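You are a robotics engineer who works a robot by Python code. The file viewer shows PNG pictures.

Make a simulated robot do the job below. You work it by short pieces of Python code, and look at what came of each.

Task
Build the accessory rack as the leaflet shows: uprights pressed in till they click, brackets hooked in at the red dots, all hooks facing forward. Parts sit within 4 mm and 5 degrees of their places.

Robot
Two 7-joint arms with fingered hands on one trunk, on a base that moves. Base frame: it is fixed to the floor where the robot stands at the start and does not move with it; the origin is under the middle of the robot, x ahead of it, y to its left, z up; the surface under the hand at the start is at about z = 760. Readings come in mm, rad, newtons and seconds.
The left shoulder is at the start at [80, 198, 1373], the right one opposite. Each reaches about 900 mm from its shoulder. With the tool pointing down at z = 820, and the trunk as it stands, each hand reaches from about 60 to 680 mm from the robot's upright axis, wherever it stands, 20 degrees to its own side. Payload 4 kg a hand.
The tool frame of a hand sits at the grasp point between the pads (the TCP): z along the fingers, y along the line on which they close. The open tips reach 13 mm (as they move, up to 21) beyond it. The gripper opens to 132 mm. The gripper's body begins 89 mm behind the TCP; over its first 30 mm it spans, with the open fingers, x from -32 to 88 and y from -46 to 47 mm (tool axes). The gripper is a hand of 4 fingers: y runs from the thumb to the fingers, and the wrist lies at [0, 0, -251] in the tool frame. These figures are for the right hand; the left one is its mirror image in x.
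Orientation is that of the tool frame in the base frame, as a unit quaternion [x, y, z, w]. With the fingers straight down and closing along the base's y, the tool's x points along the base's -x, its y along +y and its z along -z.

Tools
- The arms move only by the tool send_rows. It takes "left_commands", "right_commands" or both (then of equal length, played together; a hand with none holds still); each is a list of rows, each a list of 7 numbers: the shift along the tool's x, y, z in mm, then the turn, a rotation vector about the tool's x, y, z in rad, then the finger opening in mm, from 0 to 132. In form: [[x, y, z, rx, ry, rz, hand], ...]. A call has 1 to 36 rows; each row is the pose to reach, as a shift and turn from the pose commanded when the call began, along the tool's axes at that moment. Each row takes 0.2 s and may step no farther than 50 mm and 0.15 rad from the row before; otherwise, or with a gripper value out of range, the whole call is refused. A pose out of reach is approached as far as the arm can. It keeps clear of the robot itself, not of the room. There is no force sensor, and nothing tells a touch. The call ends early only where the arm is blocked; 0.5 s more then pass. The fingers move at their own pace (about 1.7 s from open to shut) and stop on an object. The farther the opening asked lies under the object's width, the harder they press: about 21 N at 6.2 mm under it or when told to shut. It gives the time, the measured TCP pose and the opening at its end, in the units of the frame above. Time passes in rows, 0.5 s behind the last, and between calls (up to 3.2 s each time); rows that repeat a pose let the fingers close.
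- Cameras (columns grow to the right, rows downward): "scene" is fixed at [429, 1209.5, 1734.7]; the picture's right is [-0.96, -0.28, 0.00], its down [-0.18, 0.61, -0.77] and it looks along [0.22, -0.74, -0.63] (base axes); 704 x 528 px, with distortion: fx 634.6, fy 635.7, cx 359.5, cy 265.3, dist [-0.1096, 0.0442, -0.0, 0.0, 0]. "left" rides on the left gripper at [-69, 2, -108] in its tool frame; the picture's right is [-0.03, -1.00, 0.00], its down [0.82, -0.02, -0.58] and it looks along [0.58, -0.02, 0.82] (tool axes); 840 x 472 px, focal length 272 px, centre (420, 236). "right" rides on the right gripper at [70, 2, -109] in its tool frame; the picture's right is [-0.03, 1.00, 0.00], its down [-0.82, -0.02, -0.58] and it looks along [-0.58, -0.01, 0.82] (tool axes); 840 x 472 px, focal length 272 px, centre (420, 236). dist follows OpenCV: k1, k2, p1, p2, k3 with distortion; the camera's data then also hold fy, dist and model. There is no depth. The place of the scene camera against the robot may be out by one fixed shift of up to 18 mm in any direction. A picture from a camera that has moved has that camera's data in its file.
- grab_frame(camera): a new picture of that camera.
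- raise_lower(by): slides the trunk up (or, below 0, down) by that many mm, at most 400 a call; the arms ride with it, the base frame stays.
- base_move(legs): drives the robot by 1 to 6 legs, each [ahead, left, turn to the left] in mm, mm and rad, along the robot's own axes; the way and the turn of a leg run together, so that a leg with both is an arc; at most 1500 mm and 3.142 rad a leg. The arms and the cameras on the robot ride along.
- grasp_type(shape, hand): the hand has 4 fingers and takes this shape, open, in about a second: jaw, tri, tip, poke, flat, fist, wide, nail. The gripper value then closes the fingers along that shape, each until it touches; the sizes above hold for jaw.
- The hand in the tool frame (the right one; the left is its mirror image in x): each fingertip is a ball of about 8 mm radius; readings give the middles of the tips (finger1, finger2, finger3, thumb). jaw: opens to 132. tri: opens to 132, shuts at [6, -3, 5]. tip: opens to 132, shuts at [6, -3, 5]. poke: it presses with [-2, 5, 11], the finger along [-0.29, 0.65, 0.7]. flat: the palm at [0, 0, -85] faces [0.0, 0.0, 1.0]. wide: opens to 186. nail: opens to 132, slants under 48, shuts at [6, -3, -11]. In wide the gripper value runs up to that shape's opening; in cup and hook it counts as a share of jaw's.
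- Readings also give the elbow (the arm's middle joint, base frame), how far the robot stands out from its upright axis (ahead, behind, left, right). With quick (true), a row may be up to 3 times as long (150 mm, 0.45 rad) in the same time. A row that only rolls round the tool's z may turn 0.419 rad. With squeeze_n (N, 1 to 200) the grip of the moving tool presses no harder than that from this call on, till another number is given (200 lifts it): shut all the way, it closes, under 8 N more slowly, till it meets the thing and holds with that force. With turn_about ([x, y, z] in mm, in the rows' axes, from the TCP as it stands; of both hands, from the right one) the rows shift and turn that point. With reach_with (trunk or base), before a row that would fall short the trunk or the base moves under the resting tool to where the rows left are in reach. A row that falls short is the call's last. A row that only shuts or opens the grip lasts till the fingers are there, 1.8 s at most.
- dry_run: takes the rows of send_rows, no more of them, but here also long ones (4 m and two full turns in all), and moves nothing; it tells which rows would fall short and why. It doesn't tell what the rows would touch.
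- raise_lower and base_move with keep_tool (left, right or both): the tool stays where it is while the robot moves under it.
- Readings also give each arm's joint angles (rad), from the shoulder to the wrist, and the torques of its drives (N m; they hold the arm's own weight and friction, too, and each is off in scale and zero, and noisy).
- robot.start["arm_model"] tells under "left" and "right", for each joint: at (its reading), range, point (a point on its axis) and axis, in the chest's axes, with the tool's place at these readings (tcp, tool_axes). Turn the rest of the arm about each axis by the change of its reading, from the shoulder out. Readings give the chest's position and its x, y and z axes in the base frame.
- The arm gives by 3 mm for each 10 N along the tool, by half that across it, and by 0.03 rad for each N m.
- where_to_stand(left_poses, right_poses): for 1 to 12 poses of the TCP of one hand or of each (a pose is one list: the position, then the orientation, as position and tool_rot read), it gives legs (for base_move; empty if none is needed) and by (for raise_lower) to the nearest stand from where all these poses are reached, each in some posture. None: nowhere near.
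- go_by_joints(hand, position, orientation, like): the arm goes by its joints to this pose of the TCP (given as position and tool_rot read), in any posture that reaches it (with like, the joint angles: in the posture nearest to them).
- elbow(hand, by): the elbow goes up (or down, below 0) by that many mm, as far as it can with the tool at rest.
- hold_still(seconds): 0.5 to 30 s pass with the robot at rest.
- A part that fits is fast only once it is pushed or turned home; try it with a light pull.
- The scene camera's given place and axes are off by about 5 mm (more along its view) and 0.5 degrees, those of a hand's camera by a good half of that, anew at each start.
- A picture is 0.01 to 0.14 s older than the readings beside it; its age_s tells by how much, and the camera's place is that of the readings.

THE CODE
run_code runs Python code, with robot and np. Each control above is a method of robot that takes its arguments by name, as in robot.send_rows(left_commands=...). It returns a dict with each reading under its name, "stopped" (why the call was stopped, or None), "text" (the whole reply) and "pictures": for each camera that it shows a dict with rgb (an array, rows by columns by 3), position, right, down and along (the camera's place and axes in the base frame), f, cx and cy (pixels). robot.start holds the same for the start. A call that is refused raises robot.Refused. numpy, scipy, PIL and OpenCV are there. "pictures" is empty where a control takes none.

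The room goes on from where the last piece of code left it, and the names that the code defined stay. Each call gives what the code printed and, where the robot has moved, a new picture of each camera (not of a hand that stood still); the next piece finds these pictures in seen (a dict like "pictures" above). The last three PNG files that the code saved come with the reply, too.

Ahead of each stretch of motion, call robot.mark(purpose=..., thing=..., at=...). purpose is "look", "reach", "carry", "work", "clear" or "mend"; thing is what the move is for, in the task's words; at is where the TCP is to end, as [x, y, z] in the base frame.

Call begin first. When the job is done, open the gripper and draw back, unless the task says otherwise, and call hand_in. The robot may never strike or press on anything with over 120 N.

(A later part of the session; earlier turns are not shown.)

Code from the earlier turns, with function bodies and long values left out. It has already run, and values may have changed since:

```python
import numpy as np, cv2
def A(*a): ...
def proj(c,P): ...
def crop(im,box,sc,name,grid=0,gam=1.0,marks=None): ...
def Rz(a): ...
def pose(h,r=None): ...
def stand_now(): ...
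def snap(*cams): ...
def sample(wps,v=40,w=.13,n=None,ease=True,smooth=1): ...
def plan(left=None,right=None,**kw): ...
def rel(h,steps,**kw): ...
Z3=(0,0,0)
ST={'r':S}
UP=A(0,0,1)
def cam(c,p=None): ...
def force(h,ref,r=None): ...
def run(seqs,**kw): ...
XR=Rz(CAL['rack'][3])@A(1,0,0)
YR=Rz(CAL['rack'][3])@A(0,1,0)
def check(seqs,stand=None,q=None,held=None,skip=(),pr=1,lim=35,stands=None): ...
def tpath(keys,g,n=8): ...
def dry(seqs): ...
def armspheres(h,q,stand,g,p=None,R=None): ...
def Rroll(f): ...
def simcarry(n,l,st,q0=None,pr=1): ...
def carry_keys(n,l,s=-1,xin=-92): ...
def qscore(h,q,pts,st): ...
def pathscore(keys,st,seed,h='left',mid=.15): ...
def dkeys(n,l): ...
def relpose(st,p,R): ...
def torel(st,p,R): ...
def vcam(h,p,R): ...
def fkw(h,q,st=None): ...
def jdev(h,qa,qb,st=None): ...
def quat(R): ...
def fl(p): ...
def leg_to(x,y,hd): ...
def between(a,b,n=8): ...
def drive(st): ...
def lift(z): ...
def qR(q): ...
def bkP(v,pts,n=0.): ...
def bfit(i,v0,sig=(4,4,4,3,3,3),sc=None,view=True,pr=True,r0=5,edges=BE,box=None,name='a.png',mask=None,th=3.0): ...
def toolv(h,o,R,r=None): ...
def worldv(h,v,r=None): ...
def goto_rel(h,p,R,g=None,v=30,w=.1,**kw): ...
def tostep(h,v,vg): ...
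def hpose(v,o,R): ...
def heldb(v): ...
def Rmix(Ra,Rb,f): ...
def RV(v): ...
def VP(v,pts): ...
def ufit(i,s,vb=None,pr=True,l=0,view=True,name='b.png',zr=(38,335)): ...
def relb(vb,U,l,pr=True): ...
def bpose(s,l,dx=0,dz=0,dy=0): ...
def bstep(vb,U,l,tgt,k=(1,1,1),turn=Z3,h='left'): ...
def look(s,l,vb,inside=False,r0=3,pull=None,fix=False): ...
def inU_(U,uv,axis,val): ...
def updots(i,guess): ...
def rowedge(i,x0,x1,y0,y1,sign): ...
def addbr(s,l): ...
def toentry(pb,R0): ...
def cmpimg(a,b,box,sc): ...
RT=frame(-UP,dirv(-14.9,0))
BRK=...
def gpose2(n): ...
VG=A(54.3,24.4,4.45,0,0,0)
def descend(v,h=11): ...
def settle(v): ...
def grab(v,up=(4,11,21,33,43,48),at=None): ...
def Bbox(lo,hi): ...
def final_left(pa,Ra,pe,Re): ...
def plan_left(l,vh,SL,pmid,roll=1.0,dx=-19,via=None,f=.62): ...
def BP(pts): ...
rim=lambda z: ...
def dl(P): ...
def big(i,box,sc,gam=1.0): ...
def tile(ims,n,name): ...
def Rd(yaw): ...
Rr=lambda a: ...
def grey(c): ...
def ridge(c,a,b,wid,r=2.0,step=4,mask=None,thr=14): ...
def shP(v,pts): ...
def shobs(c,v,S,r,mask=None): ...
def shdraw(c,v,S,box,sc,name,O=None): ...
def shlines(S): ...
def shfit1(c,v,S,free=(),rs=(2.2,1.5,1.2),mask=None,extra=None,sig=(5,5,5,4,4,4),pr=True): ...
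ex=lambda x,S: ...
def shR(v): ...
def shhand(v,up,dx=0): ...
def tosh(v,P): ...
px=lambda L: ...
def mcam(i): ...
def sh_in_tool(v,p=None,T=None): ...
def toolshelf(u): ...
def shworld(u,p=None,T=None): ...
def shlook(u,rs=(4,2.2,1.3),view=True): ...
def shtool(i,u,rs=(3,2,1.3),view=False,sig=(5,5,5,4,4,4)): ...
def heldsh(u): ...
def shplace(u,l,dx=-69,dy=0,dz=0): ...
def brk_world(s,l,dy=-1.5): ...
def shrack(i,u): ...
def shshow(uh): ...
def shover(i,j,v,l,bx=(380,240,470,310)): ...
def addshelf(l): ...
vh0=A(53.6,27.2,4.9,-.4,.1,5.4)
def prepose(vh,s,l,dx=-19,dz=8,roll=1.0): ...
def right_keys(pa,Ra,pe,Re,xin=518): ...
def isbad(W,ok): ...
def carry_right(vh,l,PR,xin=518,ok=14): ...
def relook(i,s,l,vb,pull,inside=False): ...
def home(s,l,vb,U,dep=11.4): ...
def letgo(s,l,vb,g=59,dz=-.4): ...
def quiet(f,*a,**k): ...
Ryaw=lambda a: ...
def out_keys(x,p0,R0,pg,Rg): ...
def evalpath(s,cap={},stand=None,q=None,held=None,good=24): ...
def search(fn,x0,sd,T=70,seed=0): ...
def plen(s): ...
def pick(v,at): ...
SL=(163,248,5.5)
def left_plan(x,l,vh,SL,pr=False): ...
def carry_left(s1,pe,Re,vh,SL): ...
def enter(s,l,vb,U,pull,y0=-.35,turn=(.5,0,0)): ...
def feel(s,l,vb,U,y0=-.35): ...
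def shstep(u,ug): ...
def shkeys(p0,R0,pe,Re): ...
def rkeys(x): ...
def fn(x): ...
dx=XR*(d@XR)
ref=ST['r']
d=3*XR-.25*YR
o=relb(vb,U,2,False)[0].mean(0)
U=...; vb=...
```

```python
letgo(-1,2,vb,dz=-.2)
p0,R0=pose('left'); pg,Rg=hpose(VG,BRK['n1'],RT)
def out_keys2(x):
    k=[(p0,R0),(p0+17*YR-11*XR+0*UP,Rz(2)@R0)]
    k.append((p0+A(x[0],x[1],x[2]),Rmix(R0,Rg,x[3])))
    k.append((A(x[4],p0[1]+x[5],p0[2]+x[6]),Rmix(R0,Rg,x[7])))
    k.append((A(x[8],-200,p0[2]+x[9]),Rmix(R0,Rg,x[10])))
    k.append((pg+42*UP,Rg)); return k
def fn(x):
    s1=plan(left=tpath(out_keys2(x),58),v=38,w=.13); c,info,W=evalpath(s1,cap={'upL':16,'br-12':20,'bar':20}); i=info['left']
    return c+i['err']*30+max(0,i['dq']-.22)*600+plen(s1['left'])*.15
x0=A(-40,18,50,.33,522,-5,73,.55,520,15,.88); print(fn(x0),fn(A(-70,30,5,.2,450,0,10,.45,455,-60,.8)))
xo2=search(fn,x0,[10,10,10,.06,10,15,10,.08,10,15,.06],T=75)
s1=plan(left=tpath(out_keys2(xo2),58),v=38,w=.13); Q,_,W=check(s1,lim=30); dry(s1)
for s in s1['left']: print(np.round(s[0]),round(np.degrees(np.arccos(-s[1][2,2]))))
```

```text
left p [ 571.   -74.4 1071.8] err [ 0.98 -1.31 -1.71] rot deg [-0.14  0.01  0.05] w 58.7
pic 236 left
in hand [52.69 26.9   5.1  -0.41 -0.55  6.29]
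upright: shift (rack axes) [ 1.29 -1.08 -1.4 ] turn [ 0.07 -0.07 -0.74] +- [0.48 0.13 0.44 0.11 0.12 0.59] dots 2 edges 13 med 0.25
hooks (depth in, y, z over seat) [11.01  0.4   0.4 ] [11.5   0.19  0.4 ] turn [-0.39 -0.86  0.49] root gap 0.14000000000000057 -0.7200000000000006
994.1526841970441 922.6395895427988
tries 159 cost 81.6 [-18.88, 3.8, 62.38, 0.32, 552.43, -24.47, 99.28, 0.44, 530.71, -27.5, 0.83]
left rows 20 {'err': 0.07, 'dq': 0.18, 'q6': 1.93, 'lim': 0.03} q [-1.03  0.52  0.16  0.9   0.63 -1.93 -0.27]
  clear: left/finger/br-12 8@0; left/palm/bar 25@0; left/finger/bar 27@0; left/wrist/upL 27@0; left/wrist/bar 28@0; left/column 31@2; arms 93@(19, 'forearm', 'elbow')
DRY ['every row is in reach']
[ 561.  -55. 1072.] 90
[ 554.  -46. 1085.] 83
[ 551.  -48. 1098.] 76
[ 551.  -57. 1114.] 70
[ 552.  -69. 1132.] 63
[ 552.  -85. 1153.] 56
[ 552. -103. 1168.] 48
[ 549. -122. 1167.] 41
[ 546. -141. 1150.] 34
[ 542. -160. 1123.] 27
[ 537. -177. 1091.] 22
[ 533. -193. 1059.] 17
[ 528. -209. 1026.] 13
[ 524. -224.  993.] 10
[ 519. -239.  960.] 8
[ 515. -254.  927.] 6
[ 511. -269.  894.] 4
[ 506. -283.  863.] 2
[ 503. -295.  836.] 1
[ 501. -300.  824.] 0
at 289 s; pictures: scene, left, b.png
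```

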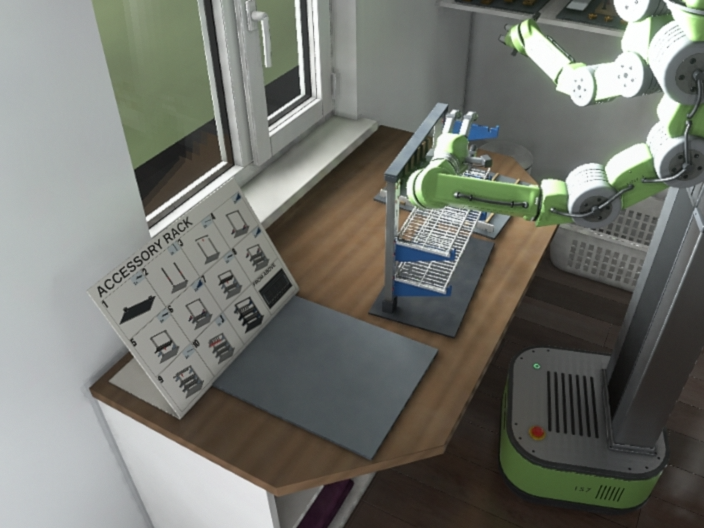

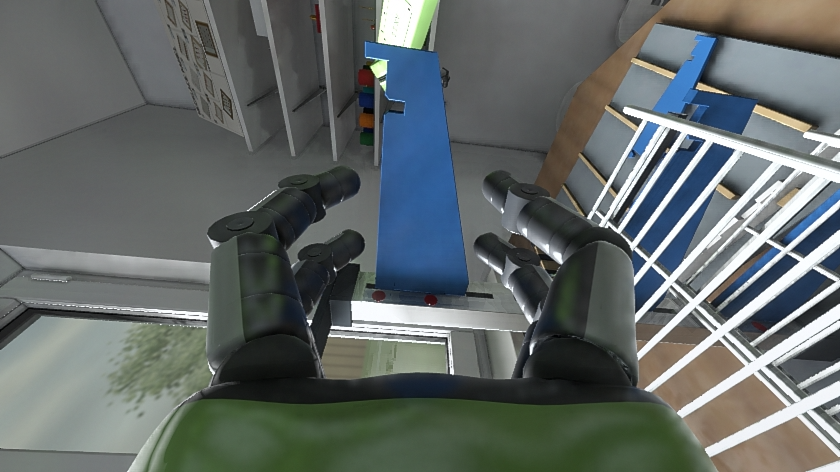

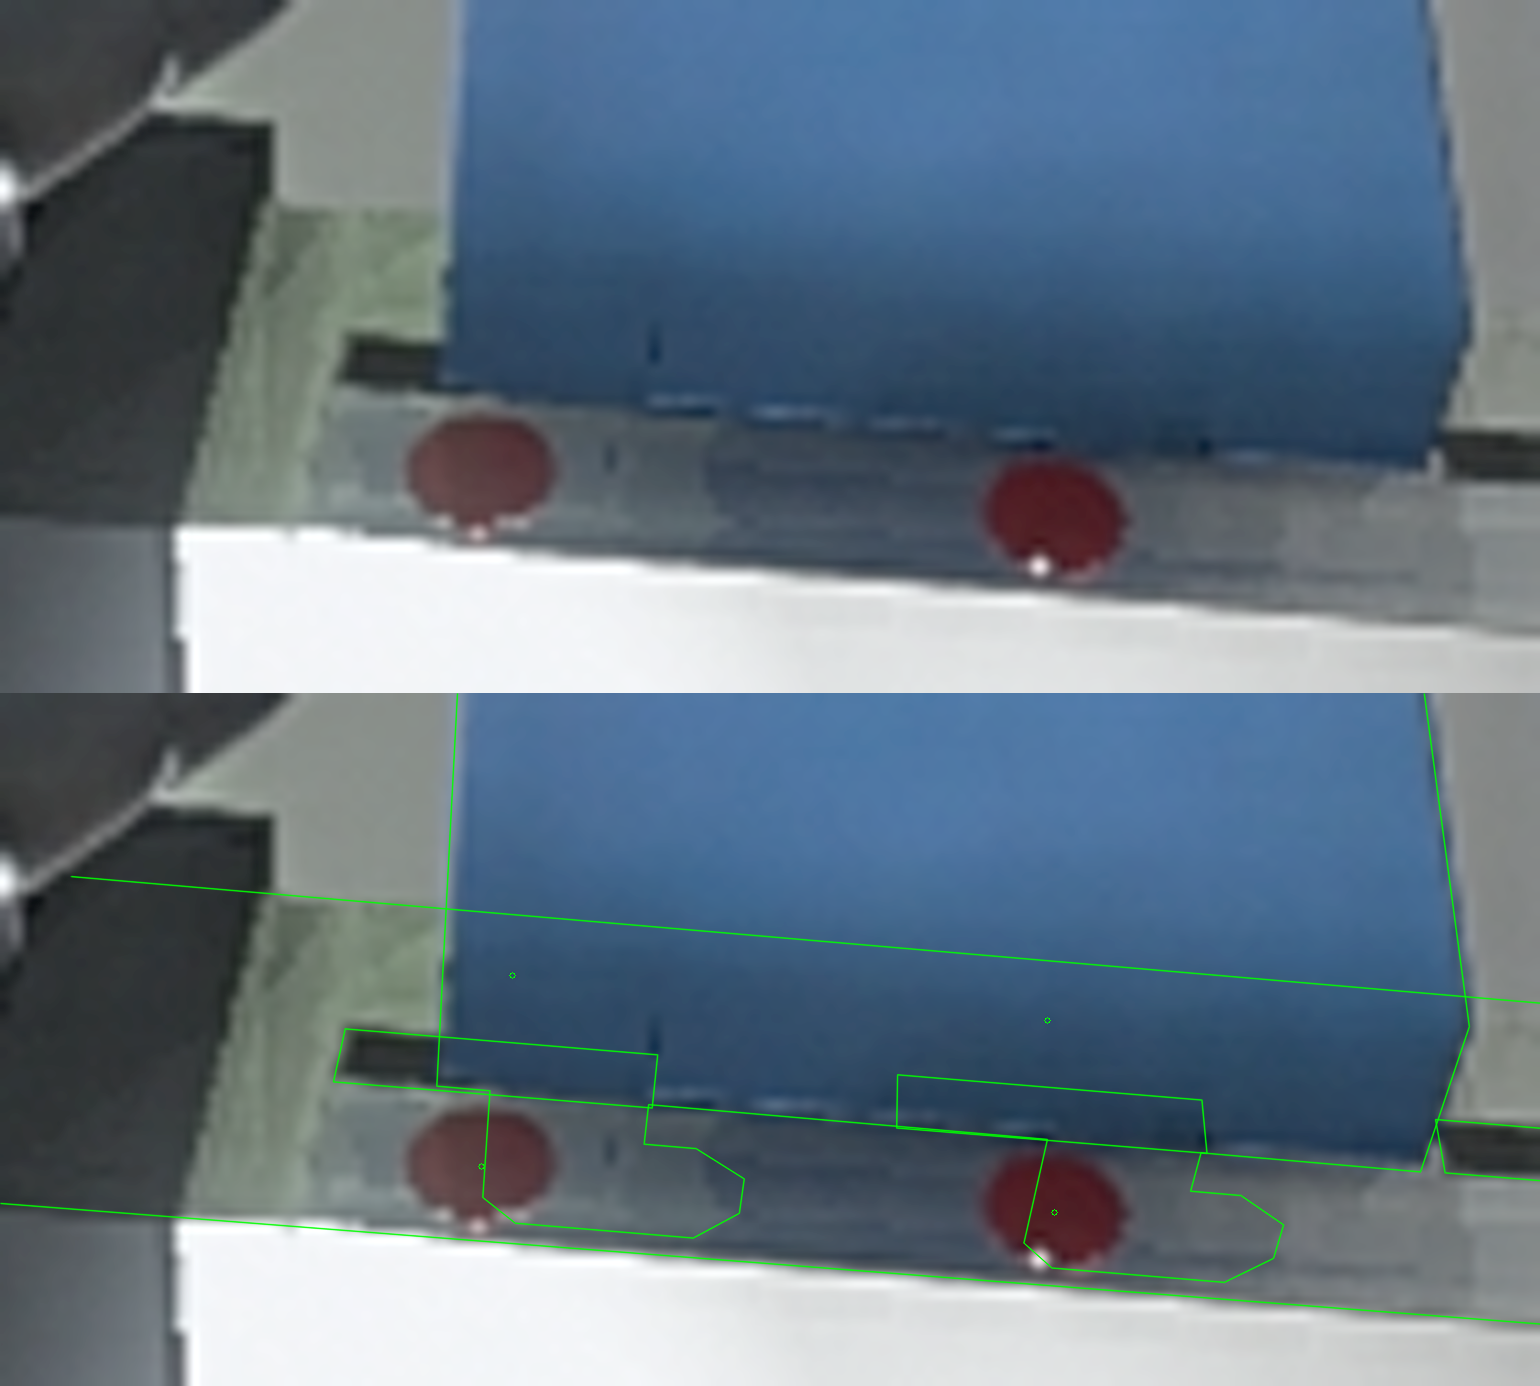

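```python
s1=plan(left=tpath(out_keys2(xo2),58),v=34,w=.115); Q,_,W=check(s1,lim=30); dry(s1)
robot.mark(purpose='reach',thing='bracket',at=fl(pg))
r=run(s1); print(r['stopped'],stand_now())
if not r['stopped']:
    c=snap('left'); v=bfit(c['id'],toolv('left',BRK['n1'],RT),sig=(5,5,5,.3,.3,3))
```

```text
left rows 22 {'err': 0.05, 'dq': 0.16, 'q6': 1.93, 'lim': 0.03} q [-1.03  0.52  0.17  0.9   0.63 -1.93 -0.27]
  clear: left/finger/br-12 5@5; left/palm/bar 23@0; left/finger/bar 26@0; left/wrist/upL 26@0; left/wrist/bar 27@0; left/column 31@3; arms 93@(21, 'forearm', 'elbow')
DRY ['every row is in reach']
left err [-2.37  2.15 -1.25] rot deg [ 0.36  0.07 -0.03] w 57.6
None (132.2, -84.2, np.float64(5.0372470623500325), 1360.4)
pic 237 left
bracket in tool [56.81 26.68 45.85 -0.28  0.23  0.09] +- [0.09 0.08 0.16 0.22 0.25 0.07] edges [(40, 0, -0.19), (10, 0, -0.05), (25, 1, 0.15), (40, 1, -0.24), (9, 0, -0.06), (6, 0, -0.02), (6, 0, 0.1), (6, 0, 0.17), (3, 0, -0.13), (5, 0, 0.14)]
at 294 s; pictures: scene, left, a.png
```

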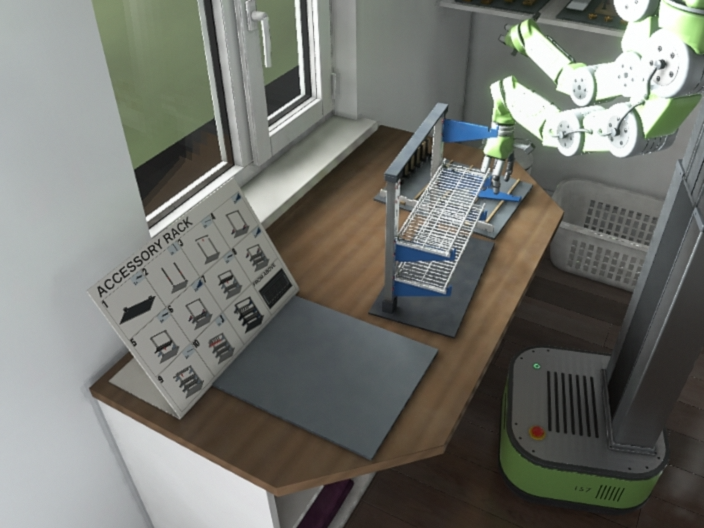

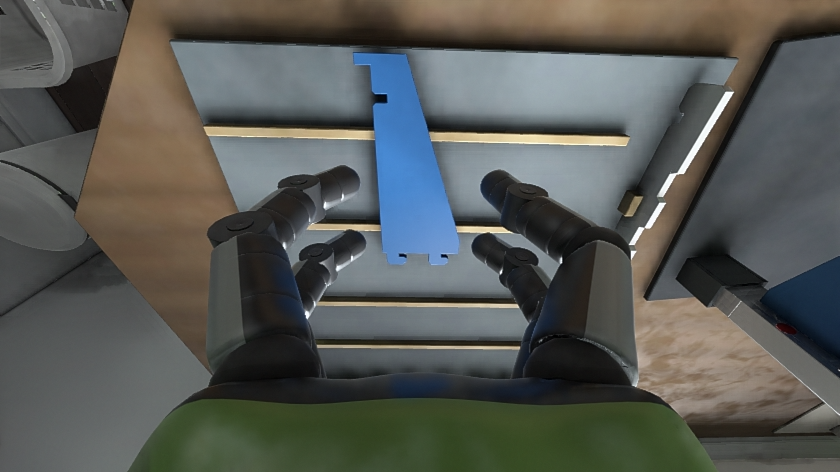

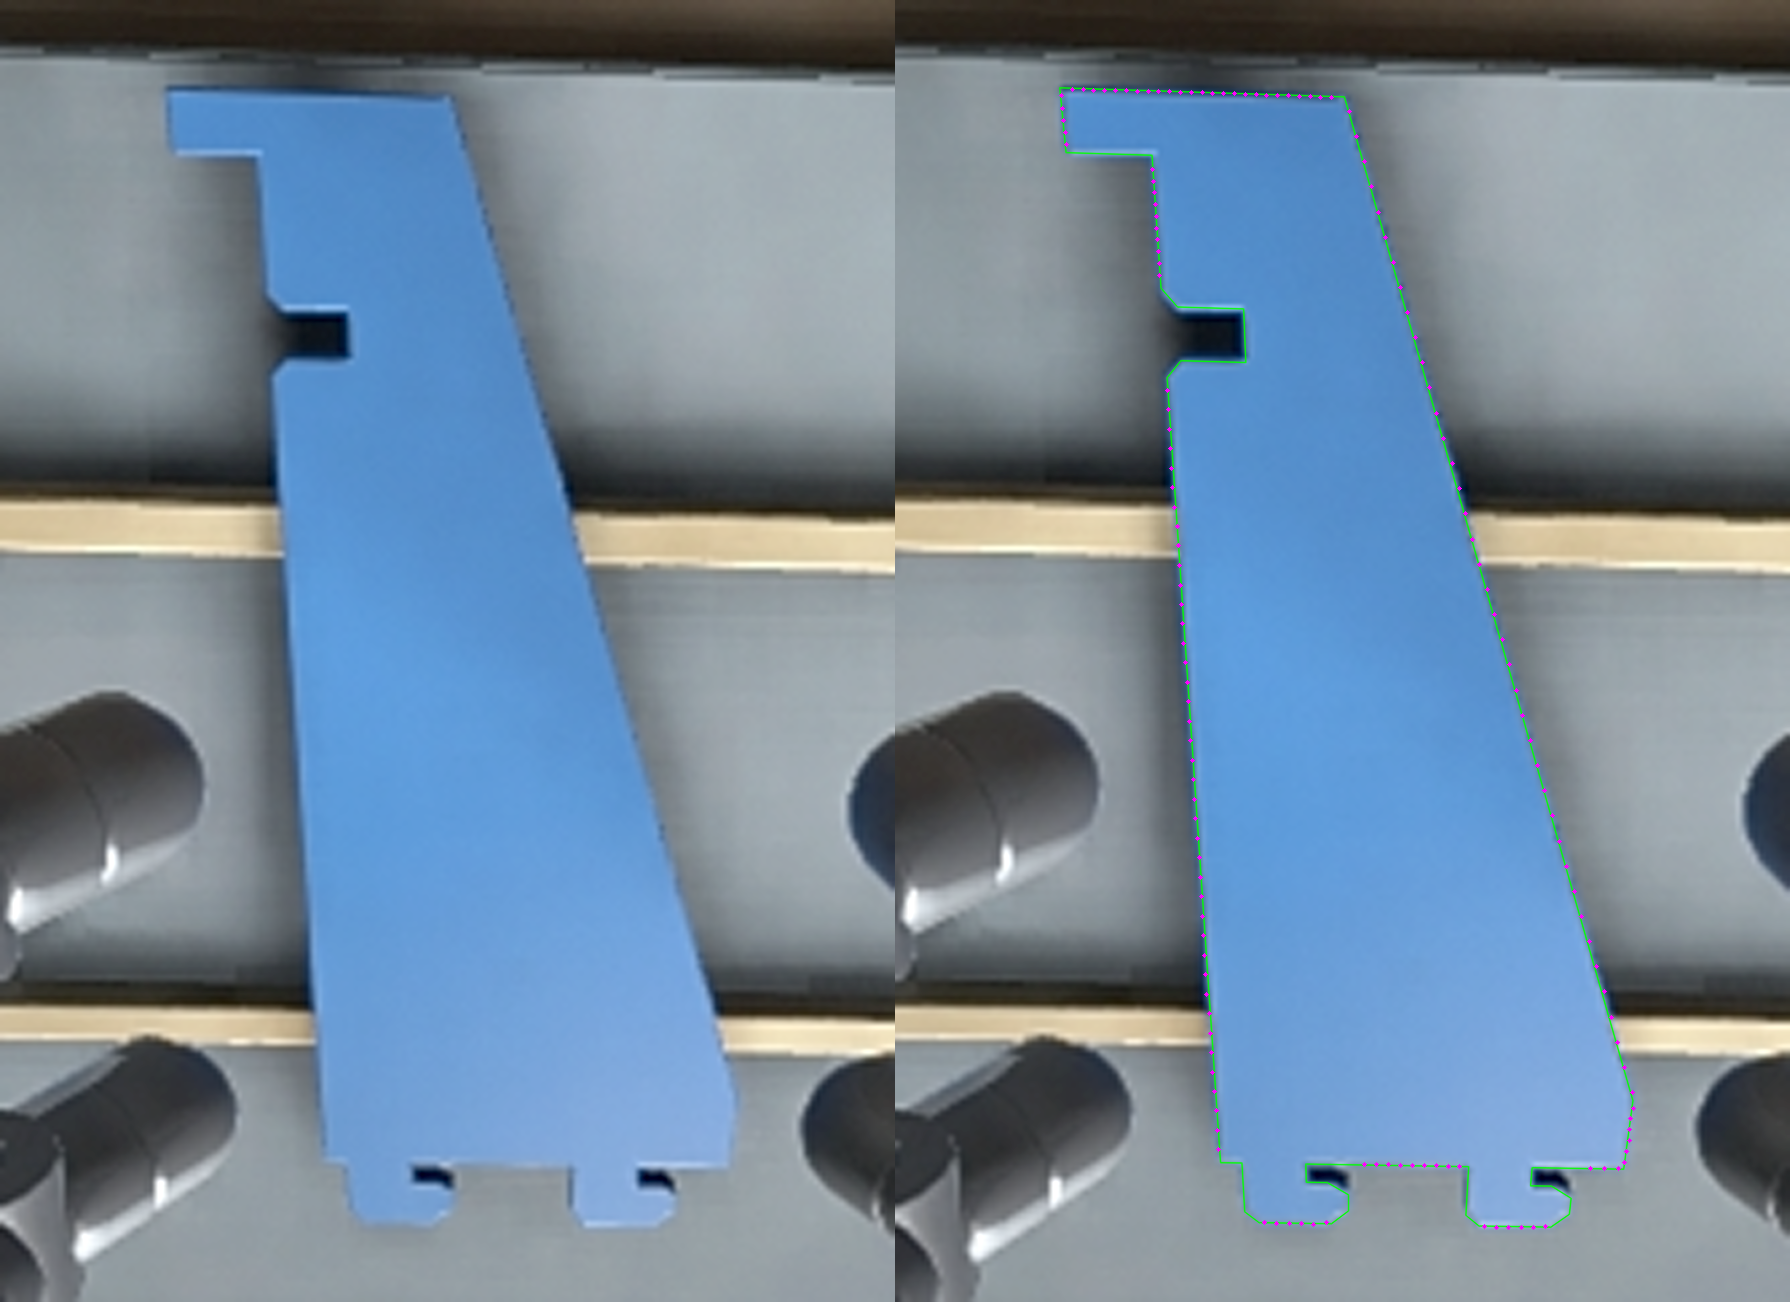

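```python
cs=snap('scene'); cc=cam(cs['id']); mk=[proj(cc,brk_world(s,l,1.5)) for s,l in((-1,2),(1,1),(1,0))]
tile([crop(cc,(425,95,505,165),10,None,gam=.9),crop(cc,(425,95,505,165),10,None,marks=mk,gam=.9)],2,'c.png')
vh=pick(v,prepose(vh0,1,2)[0])
```

```text
pic 238 scene
left p [ 501.1 -301.6  793.7] err [-2.01  1.25  0.35] rot deg [0.26 0.2  0.17] w 57.6
pic 239 left
bracket in tool [54.22 24.11 16.38  0.12  0.29  0.09] +- [0.04 0.08 0.12 0.2  0.27 0.07] edges [(40, 0, -0.3), (13, 0, -0.04), (31, 0, 0.04), (40, 1, -0.36), (11, 0, -0.12), (7, 0, 0.01), (7, 0, 0.18), (6, 0, 0.21), (4, 0, -0.16), (6, 0, 0.17)]
left p [ 501.  -302.4  781.6] err [-2.11  0.1   0.4 ] rot deg [0.37 0.18 0.14] w 57.6
pic 240 left
bracket in tool [53.92 24.45  5.14  0.23  0.1   0.08] +- [0.06 0.08 0.11 0.18 0.21 0.07] edges [(40, 0, -0.28), (14, 0, -0.06), (34, 1, 0.14), (40, 1, -0.31), (11, 0, -0.01), (8, 0, -0.05), (7, 0, 0.01), (6, 0, 0.21), (4, 0, -0.04), (7, 0, 0.15)]
left p [ 501.2 -302.4  781.9] err [-1.71  0.04  1.38] rot deg [ 0.11 -0.01  0.25] w 35.8
[[-18.0, 28.2, 5.7], [18.1, 32.0, 4.4], [17.3, -31.8, 5.6], [-18.1, -22.8, 6.5]]
pic 241 left
bracket in tool [53.33 26.27  5.47  0.17 -0.15  4.63] +- [0.06 0.07 0.11 0.18 0.18 0.05] edges [(26, 0, -0.37), (14, 0, -0.08), (34, 1, 0.23), (31, 0, -0.14), (11, 0, -0.15), (8, 0, 0.01), (7, 0, 0.04), (6, 0, 0.14), (4, 0, -0.15), (7, 0, 0.18)]
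left p [ 500.7 -300.7  829. ] err [-2.21  1.74  0.48] rot deg [0.36 0.07 0.25] w 34.5
pic 242 left
bracket in tool [53.71 26.92  5.6   0.64 -0.45  5.24] +- [0.06 0.09 0.11 0.21 0.17 0.06] edges [(25, 0, -0.21), (14, 0, 0.02), (34, 1, 0.09), (30, 0, -0.01), (11, 0, 0.03), (8, 0, -0.05), (6, 0, 0.01), (6, 0, 0.29), (4, 0, -0.24), (7, 0, 0.04)]
at 298 s; pictures: scene, left, c.png, b.png, a.png
```

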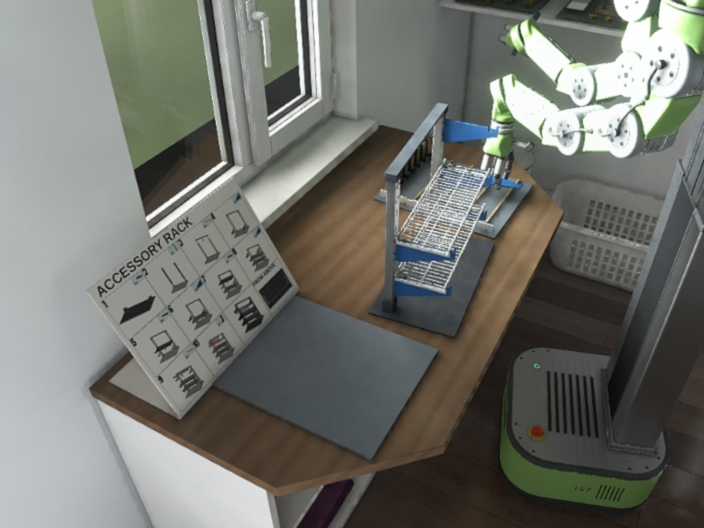

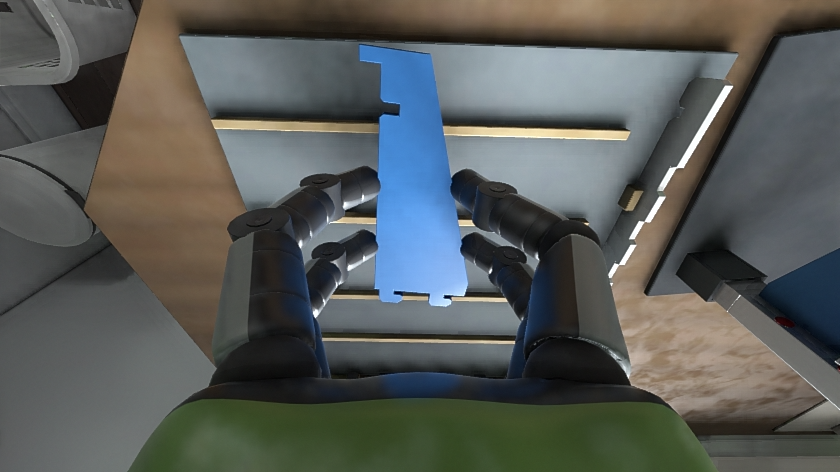

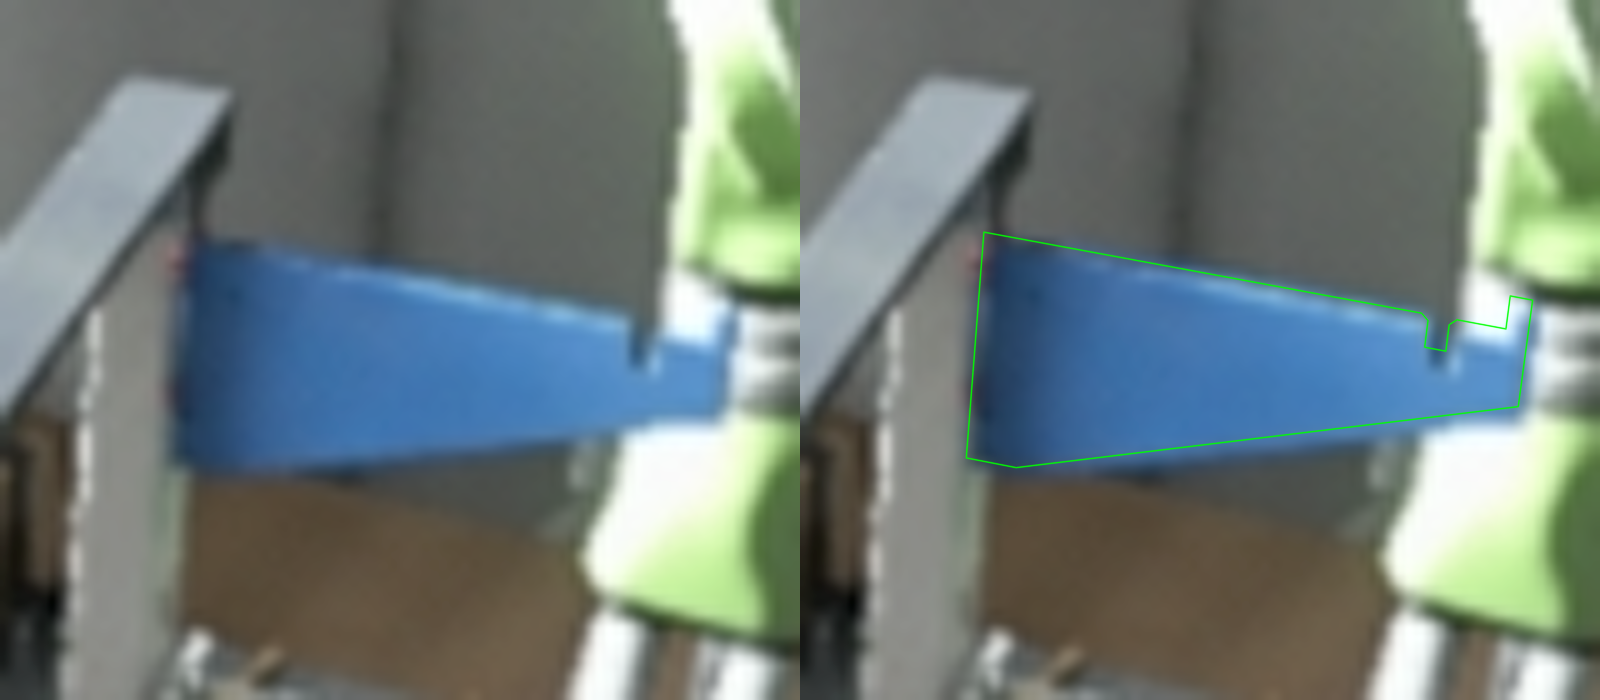

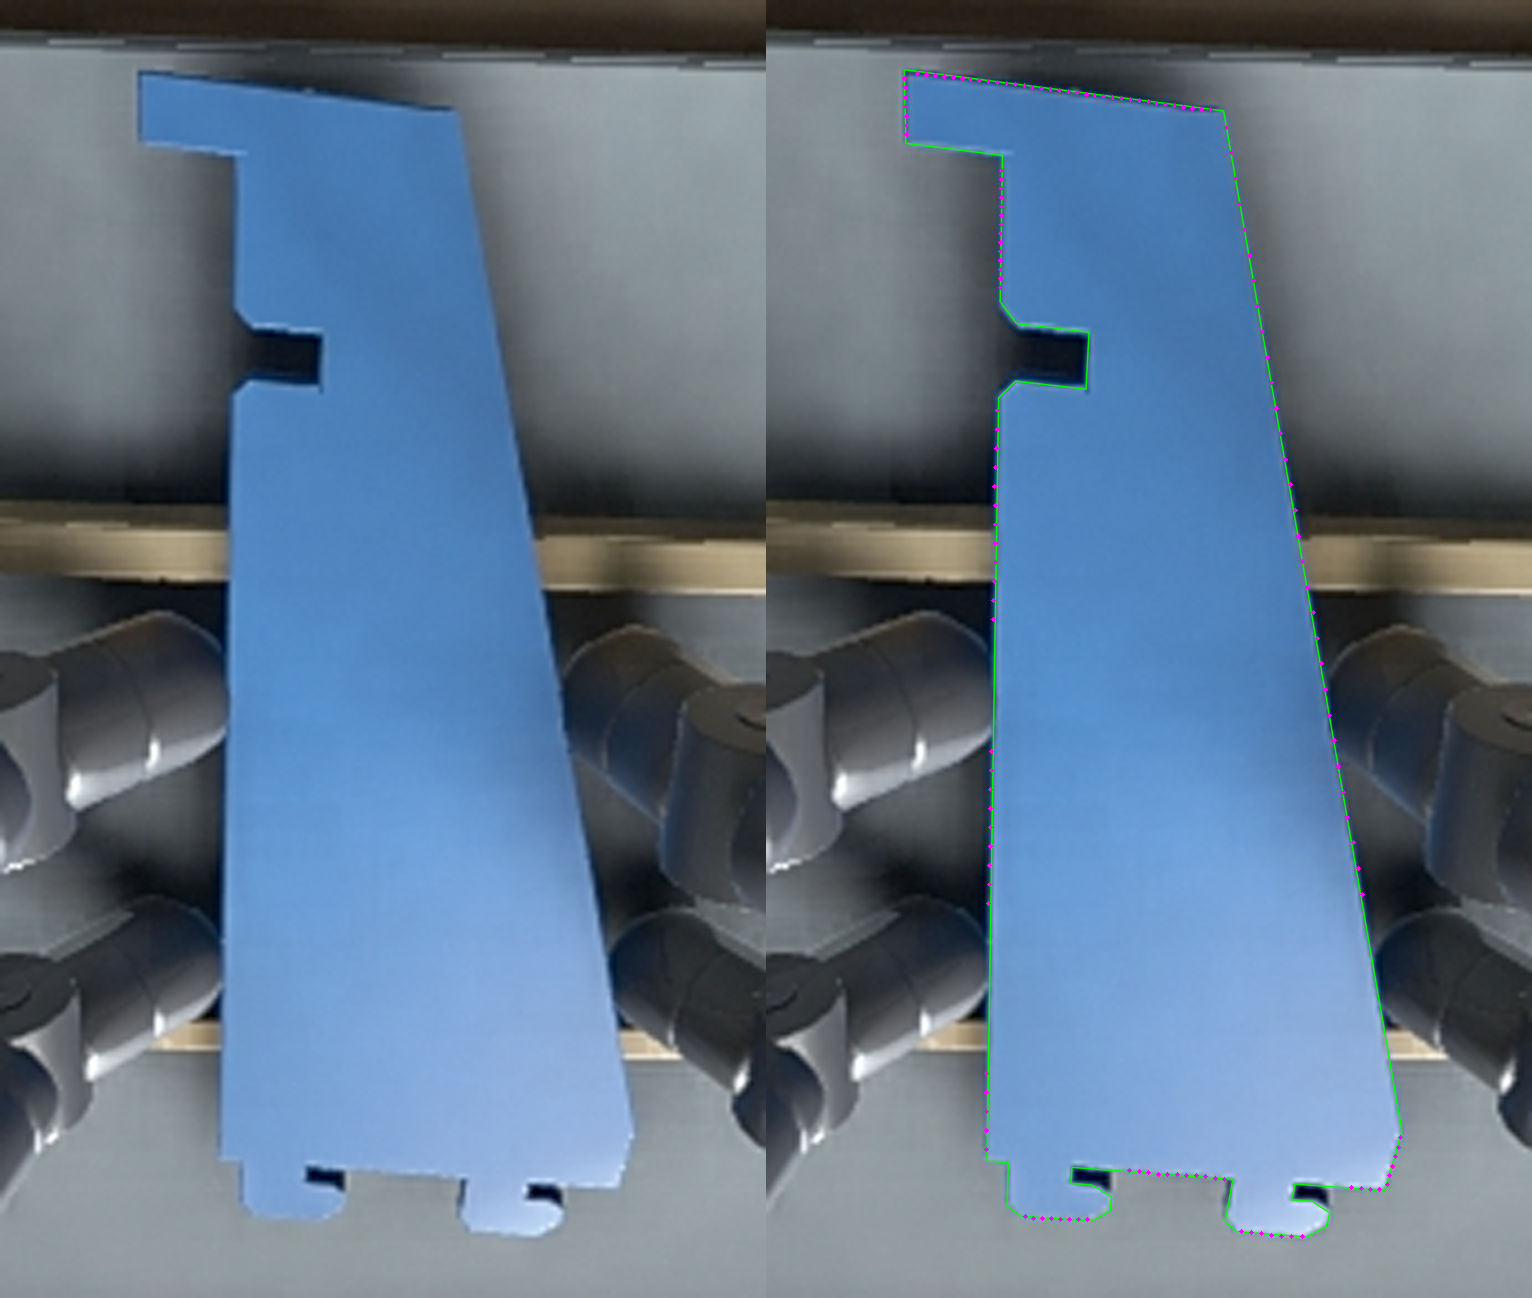

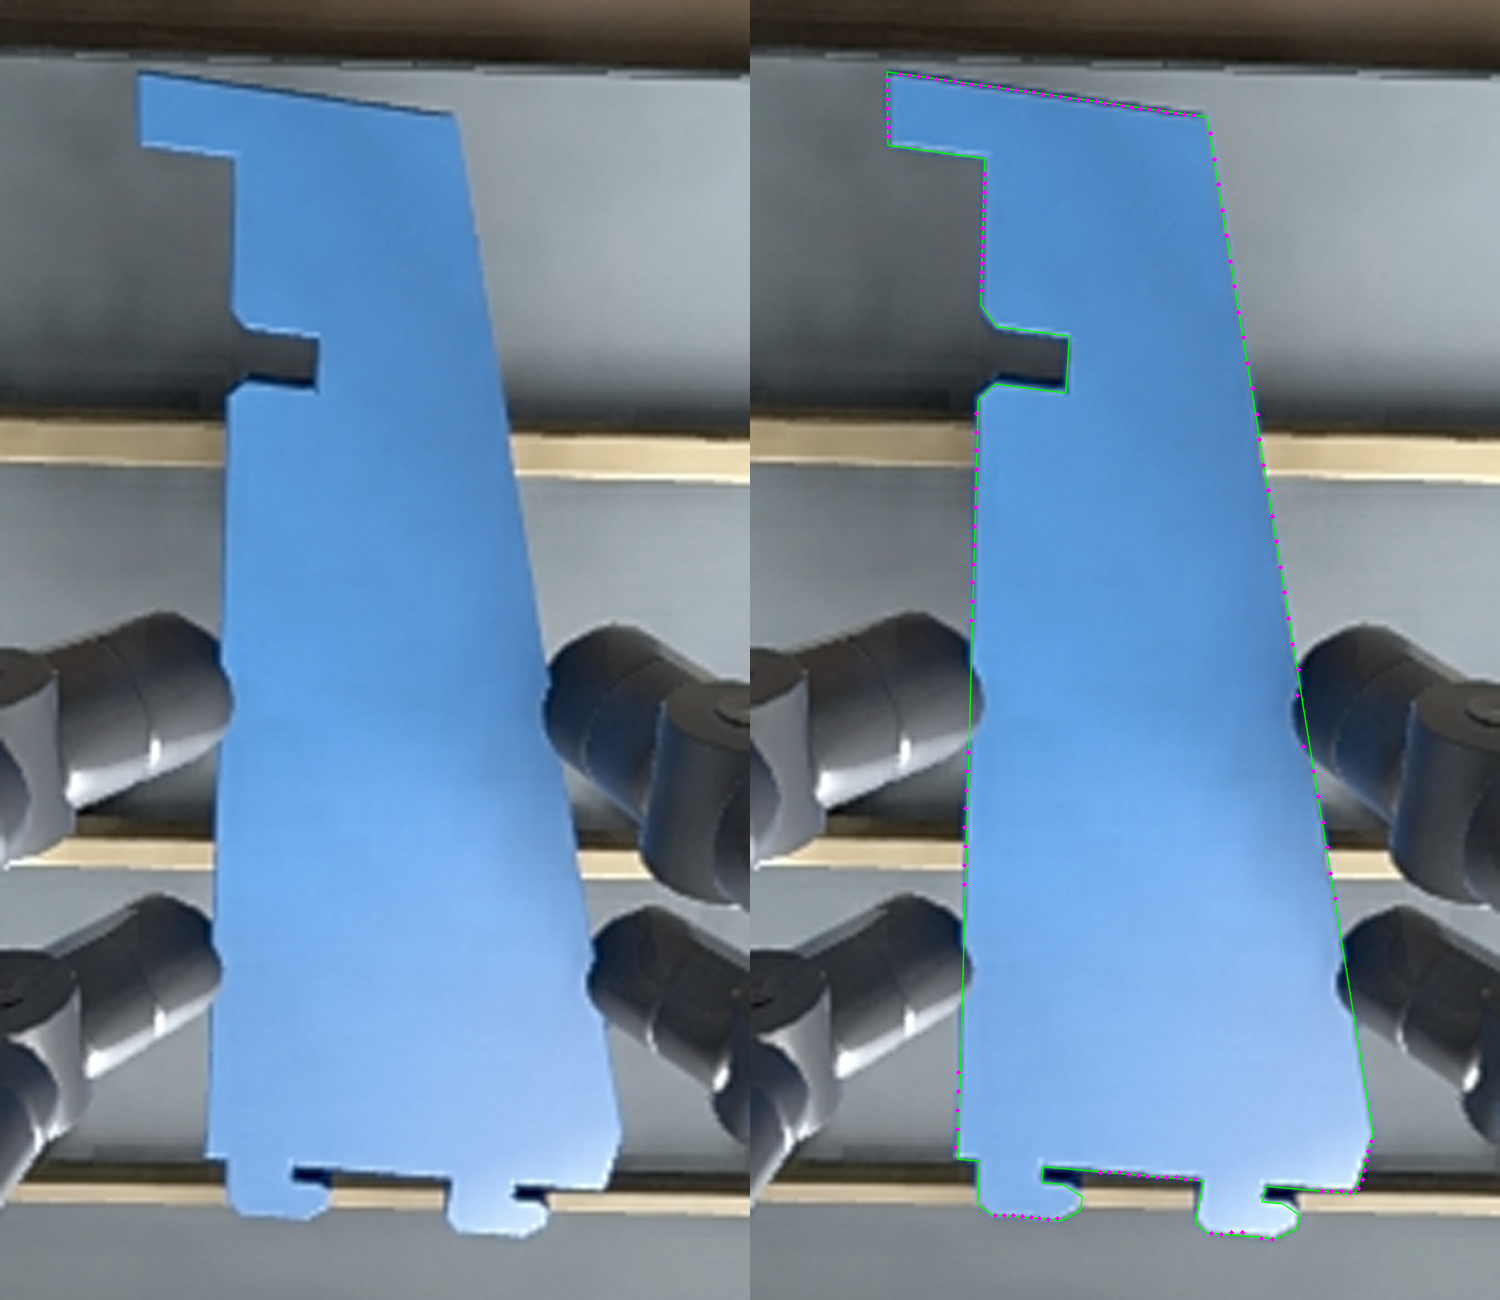

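```python
print(ST['r']['trunk travel left (down, up)'])
vh[2:5]=(5.3,.2,-.2)
def left_plan(x,l,vh,SL,pr=False,zc=None,roll=0.3):
    p0,R0=pose('left'); s0=stand_now()
    if zc: p0=p0+(zc-s0[3])*UP; s0=tuple(s0[:3])+(zc,)
    pe,Re=prepose(vh,1,l,roll=roll); H={'left':heldb(vh)}
    pm=A(x[0],x[1],x[2]); Rm=Rz(s0[2]-SL[2])@Rmix(Rz(SL[2]-s0[2])@R0,Re,x[3])
    s1={'left':sample([(p0,R0,0)]+tpath([(p0,R0),(p0*.5+pm*.5+A(x[4],x[5],x[6]),Rmix(R0,Rm,x[7])),(pm,Rm)],0),v=36,w=.11)}
    ck=check if pr else (lambda *a,**k:quiet(check,*a,**k))
    Q,i1,W1=ck(s1,stand=s0,held=H,lim=32); se=tuple(SL)+(s0[3],)
    _,_,W2=ck({},q=Q,stands=between(s0,se,16),held=H,lim=32)
    pa,Ra=relpose(se,*torel(s0,pm,Rm)); s2=sample([(pa,Ra,0)]+final_left(pa,Ra,pe,Re),v=32,w=.1); Q3,i3,W3=ck({'left':s2},stand=se,q=Q,held=H,lim=32)
    c=0
    for W,g in((W1,28),(W2,28),(W3,24)):
        for k,v_ in W.items():
            if W is W3 and k[1:] in(('held','upL'),('held','bar')): c+=max(0,5-v_[0])**2*4; continue
            c+=max(0,g-v_[0])**2
    c+=(i1['left']['err']+i3['left']['err'])*30+(plen(s1['left'])+plen(s2))*.12+max(0,i1['left']['dq']-.22)*600+max(0,.15-i1['left']['lim'])*300
    return c,s1,pe,Re
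xl2=search(lambda x:left_plan(x,2,vh,SL,zc=1440)[0],A(505,-195,1156,.38,4,-6,-14,.33),[8,20,12,.07,10,15,15,.08],T=45)
c,s1,pe,Re=left_plan(xl2,2,vh,SL,True,zc=1440)
```

```text
[-773.0, 67.0]
tries 80 cost 44.7 [516.29, -152.03, 1156.3, 0.3, 2.78, 0.15, 1.72, -0.03]
left rows 11 {'err': 0.02, 'dq': 0.14, 'q6': 1.96, 'lim': 0.26} q [-0.52 -0.39  1.53  0.98  1.56 -2.59 -0.05]
  clear: left/column 74@10; arms 95@(0, 'elbow', 'upper')
  clear: left/held/bar 29@3; left/held/br-12 31@3; arms 178@(9, 'held', 'elbow')
left rows 13 {'err': 0.01, 'dq': 0.08, 'q6': 2.17, 'lim': 0.31} q [-0.03 -0.22  0.87  0.76  2.3  -2.17 -0.88]
  clear: left/held/upL 7@12; left/held/bar 7@12; left/column 26@9; arms 180@(0, 'held', 'elbow')
at 298 s; pictures: none, as the robot has not moved
```

```python
xl2[7]=.2
c,s1,pe,Re=left_plan(xl2,2,vh,SL,True,zc=1420); print(c)
if c<120:
    robot.mark(purpose='carry',thing='bracket',at=fl(pe)); r=lift(1420); print(r['stopped'],stand_now())
    c,s1,pe,Re=left_plan(xl2,2,vh,SL,True); dry(s1); print(c)
    def isbad(W,ok): return [(k,round(x[0])) for k,x in W.items() if x[0]<(3 if 'held' in k and k[-1] in('upL','upR','bar') else ok)]
    if c<120:
        r=carry_left(s1,pe,Re,vh,SL)
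        if r: vb,U=look(1,2,vh,pull=vh[2:5])
```

```text
left rows 10 {'err': 0.03, 'dq': 0.14, 'q6': 1.95, 'lim': 0.21} q [-0.52 -0.38  1.6   0.93  1.61 -2.65  0.02]
  clear: left/column 74@9; arms 97@(0, 'elbow', 'upper')
  clear: left/held/bar 29@3; left/held/br-12 31@3; arms 177@(0, 'held', 'elbow')
left rows 13 {'err': 0.01, 'dq': 0.08, 'q6': 2.17, 'lim': 0.25} q [-0.03 -0.26  0.93  0.79  2.31 -2.17 -0.83]
  clear: left/held/upL 7@12; left/held/bar 7@12; left/column 25@9; arms 179@(0, 'held', 'elbow')
46.91977850330137
None (131.2, -83.4, np.float64(5.0372470623500325), 1420.1)
left rows 10 {'err': 0.03, 'dq': 0.14, 'q6': 1.95, 'lim': 0.2} q [-0.52 -0.37  1.59  0.94  1.62 -2.66  0.03]
  clear: left/column 74@9; arms 97@(0, 'elbow', 'upper')
  clear: left/held/bar 29@3; left/held/br-12 31@3; arms 177@(5, 'held', 'elbow')
left rows 13 {'err': 0.01, 'dq': 0.08, 'q6': 2.17, 'lim': 0.25} q [-0.03 -0.25  0.92  0.8   2.31 -2.17 -0.82]
  clear: left/held/upL 7@12; left/held/bar 7@12; left/column 25@9; arms 179@(0, 'held', 'elbow')
DRY ['every row is in reach']
47.02853841015142
left err [ 3.01  0.83 -0.7 ] rot deg [-0.13 -0.05 -0.09] w 35.0
  clear: left/held/bar 29@3; arms 179@(0, 'held', 'elbow')
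(161.6, 257.5, np.float64(5.549248393455771), 1418.3)
left rows 13 {'err': 0.01, 'dq': 0.07, 'q6': 2.13, 'lim': 0.24} q [-0.06 -0.24  0.9   0.82  2.29 -2.13 -0.83]
  clear: left/held/upL 7@12; left/held/bar 7@12; left/column 28@9; arms 180@(0, 'held', 'elbow')
DRY ['every row is in reach']
left err [ 0.5  -1.49 -1.35] rot deg [0.26 0.2  0.14] w 34.0
None
pic 243 left
in hand [53.83 27.17  5.6  -0.13 -0.08  5.43]
upright: shift (rack axes) [-0.35 -1.09 -1.58] turn [0.17 0.07 0.16] +- [0.59 0.1  0.48 0.11 0.14 0.44] dots 3 edges 20 med 0.23
hooks (depth in, y, z over seat) [-6.75 -0.39  8.4 ] [-6.73 -0.37  8.4 ] turn [ 0.05 -0.04  0.11] root gap 17.76 17.72
at 308 s; pictures: scene, right, left, b.png
```

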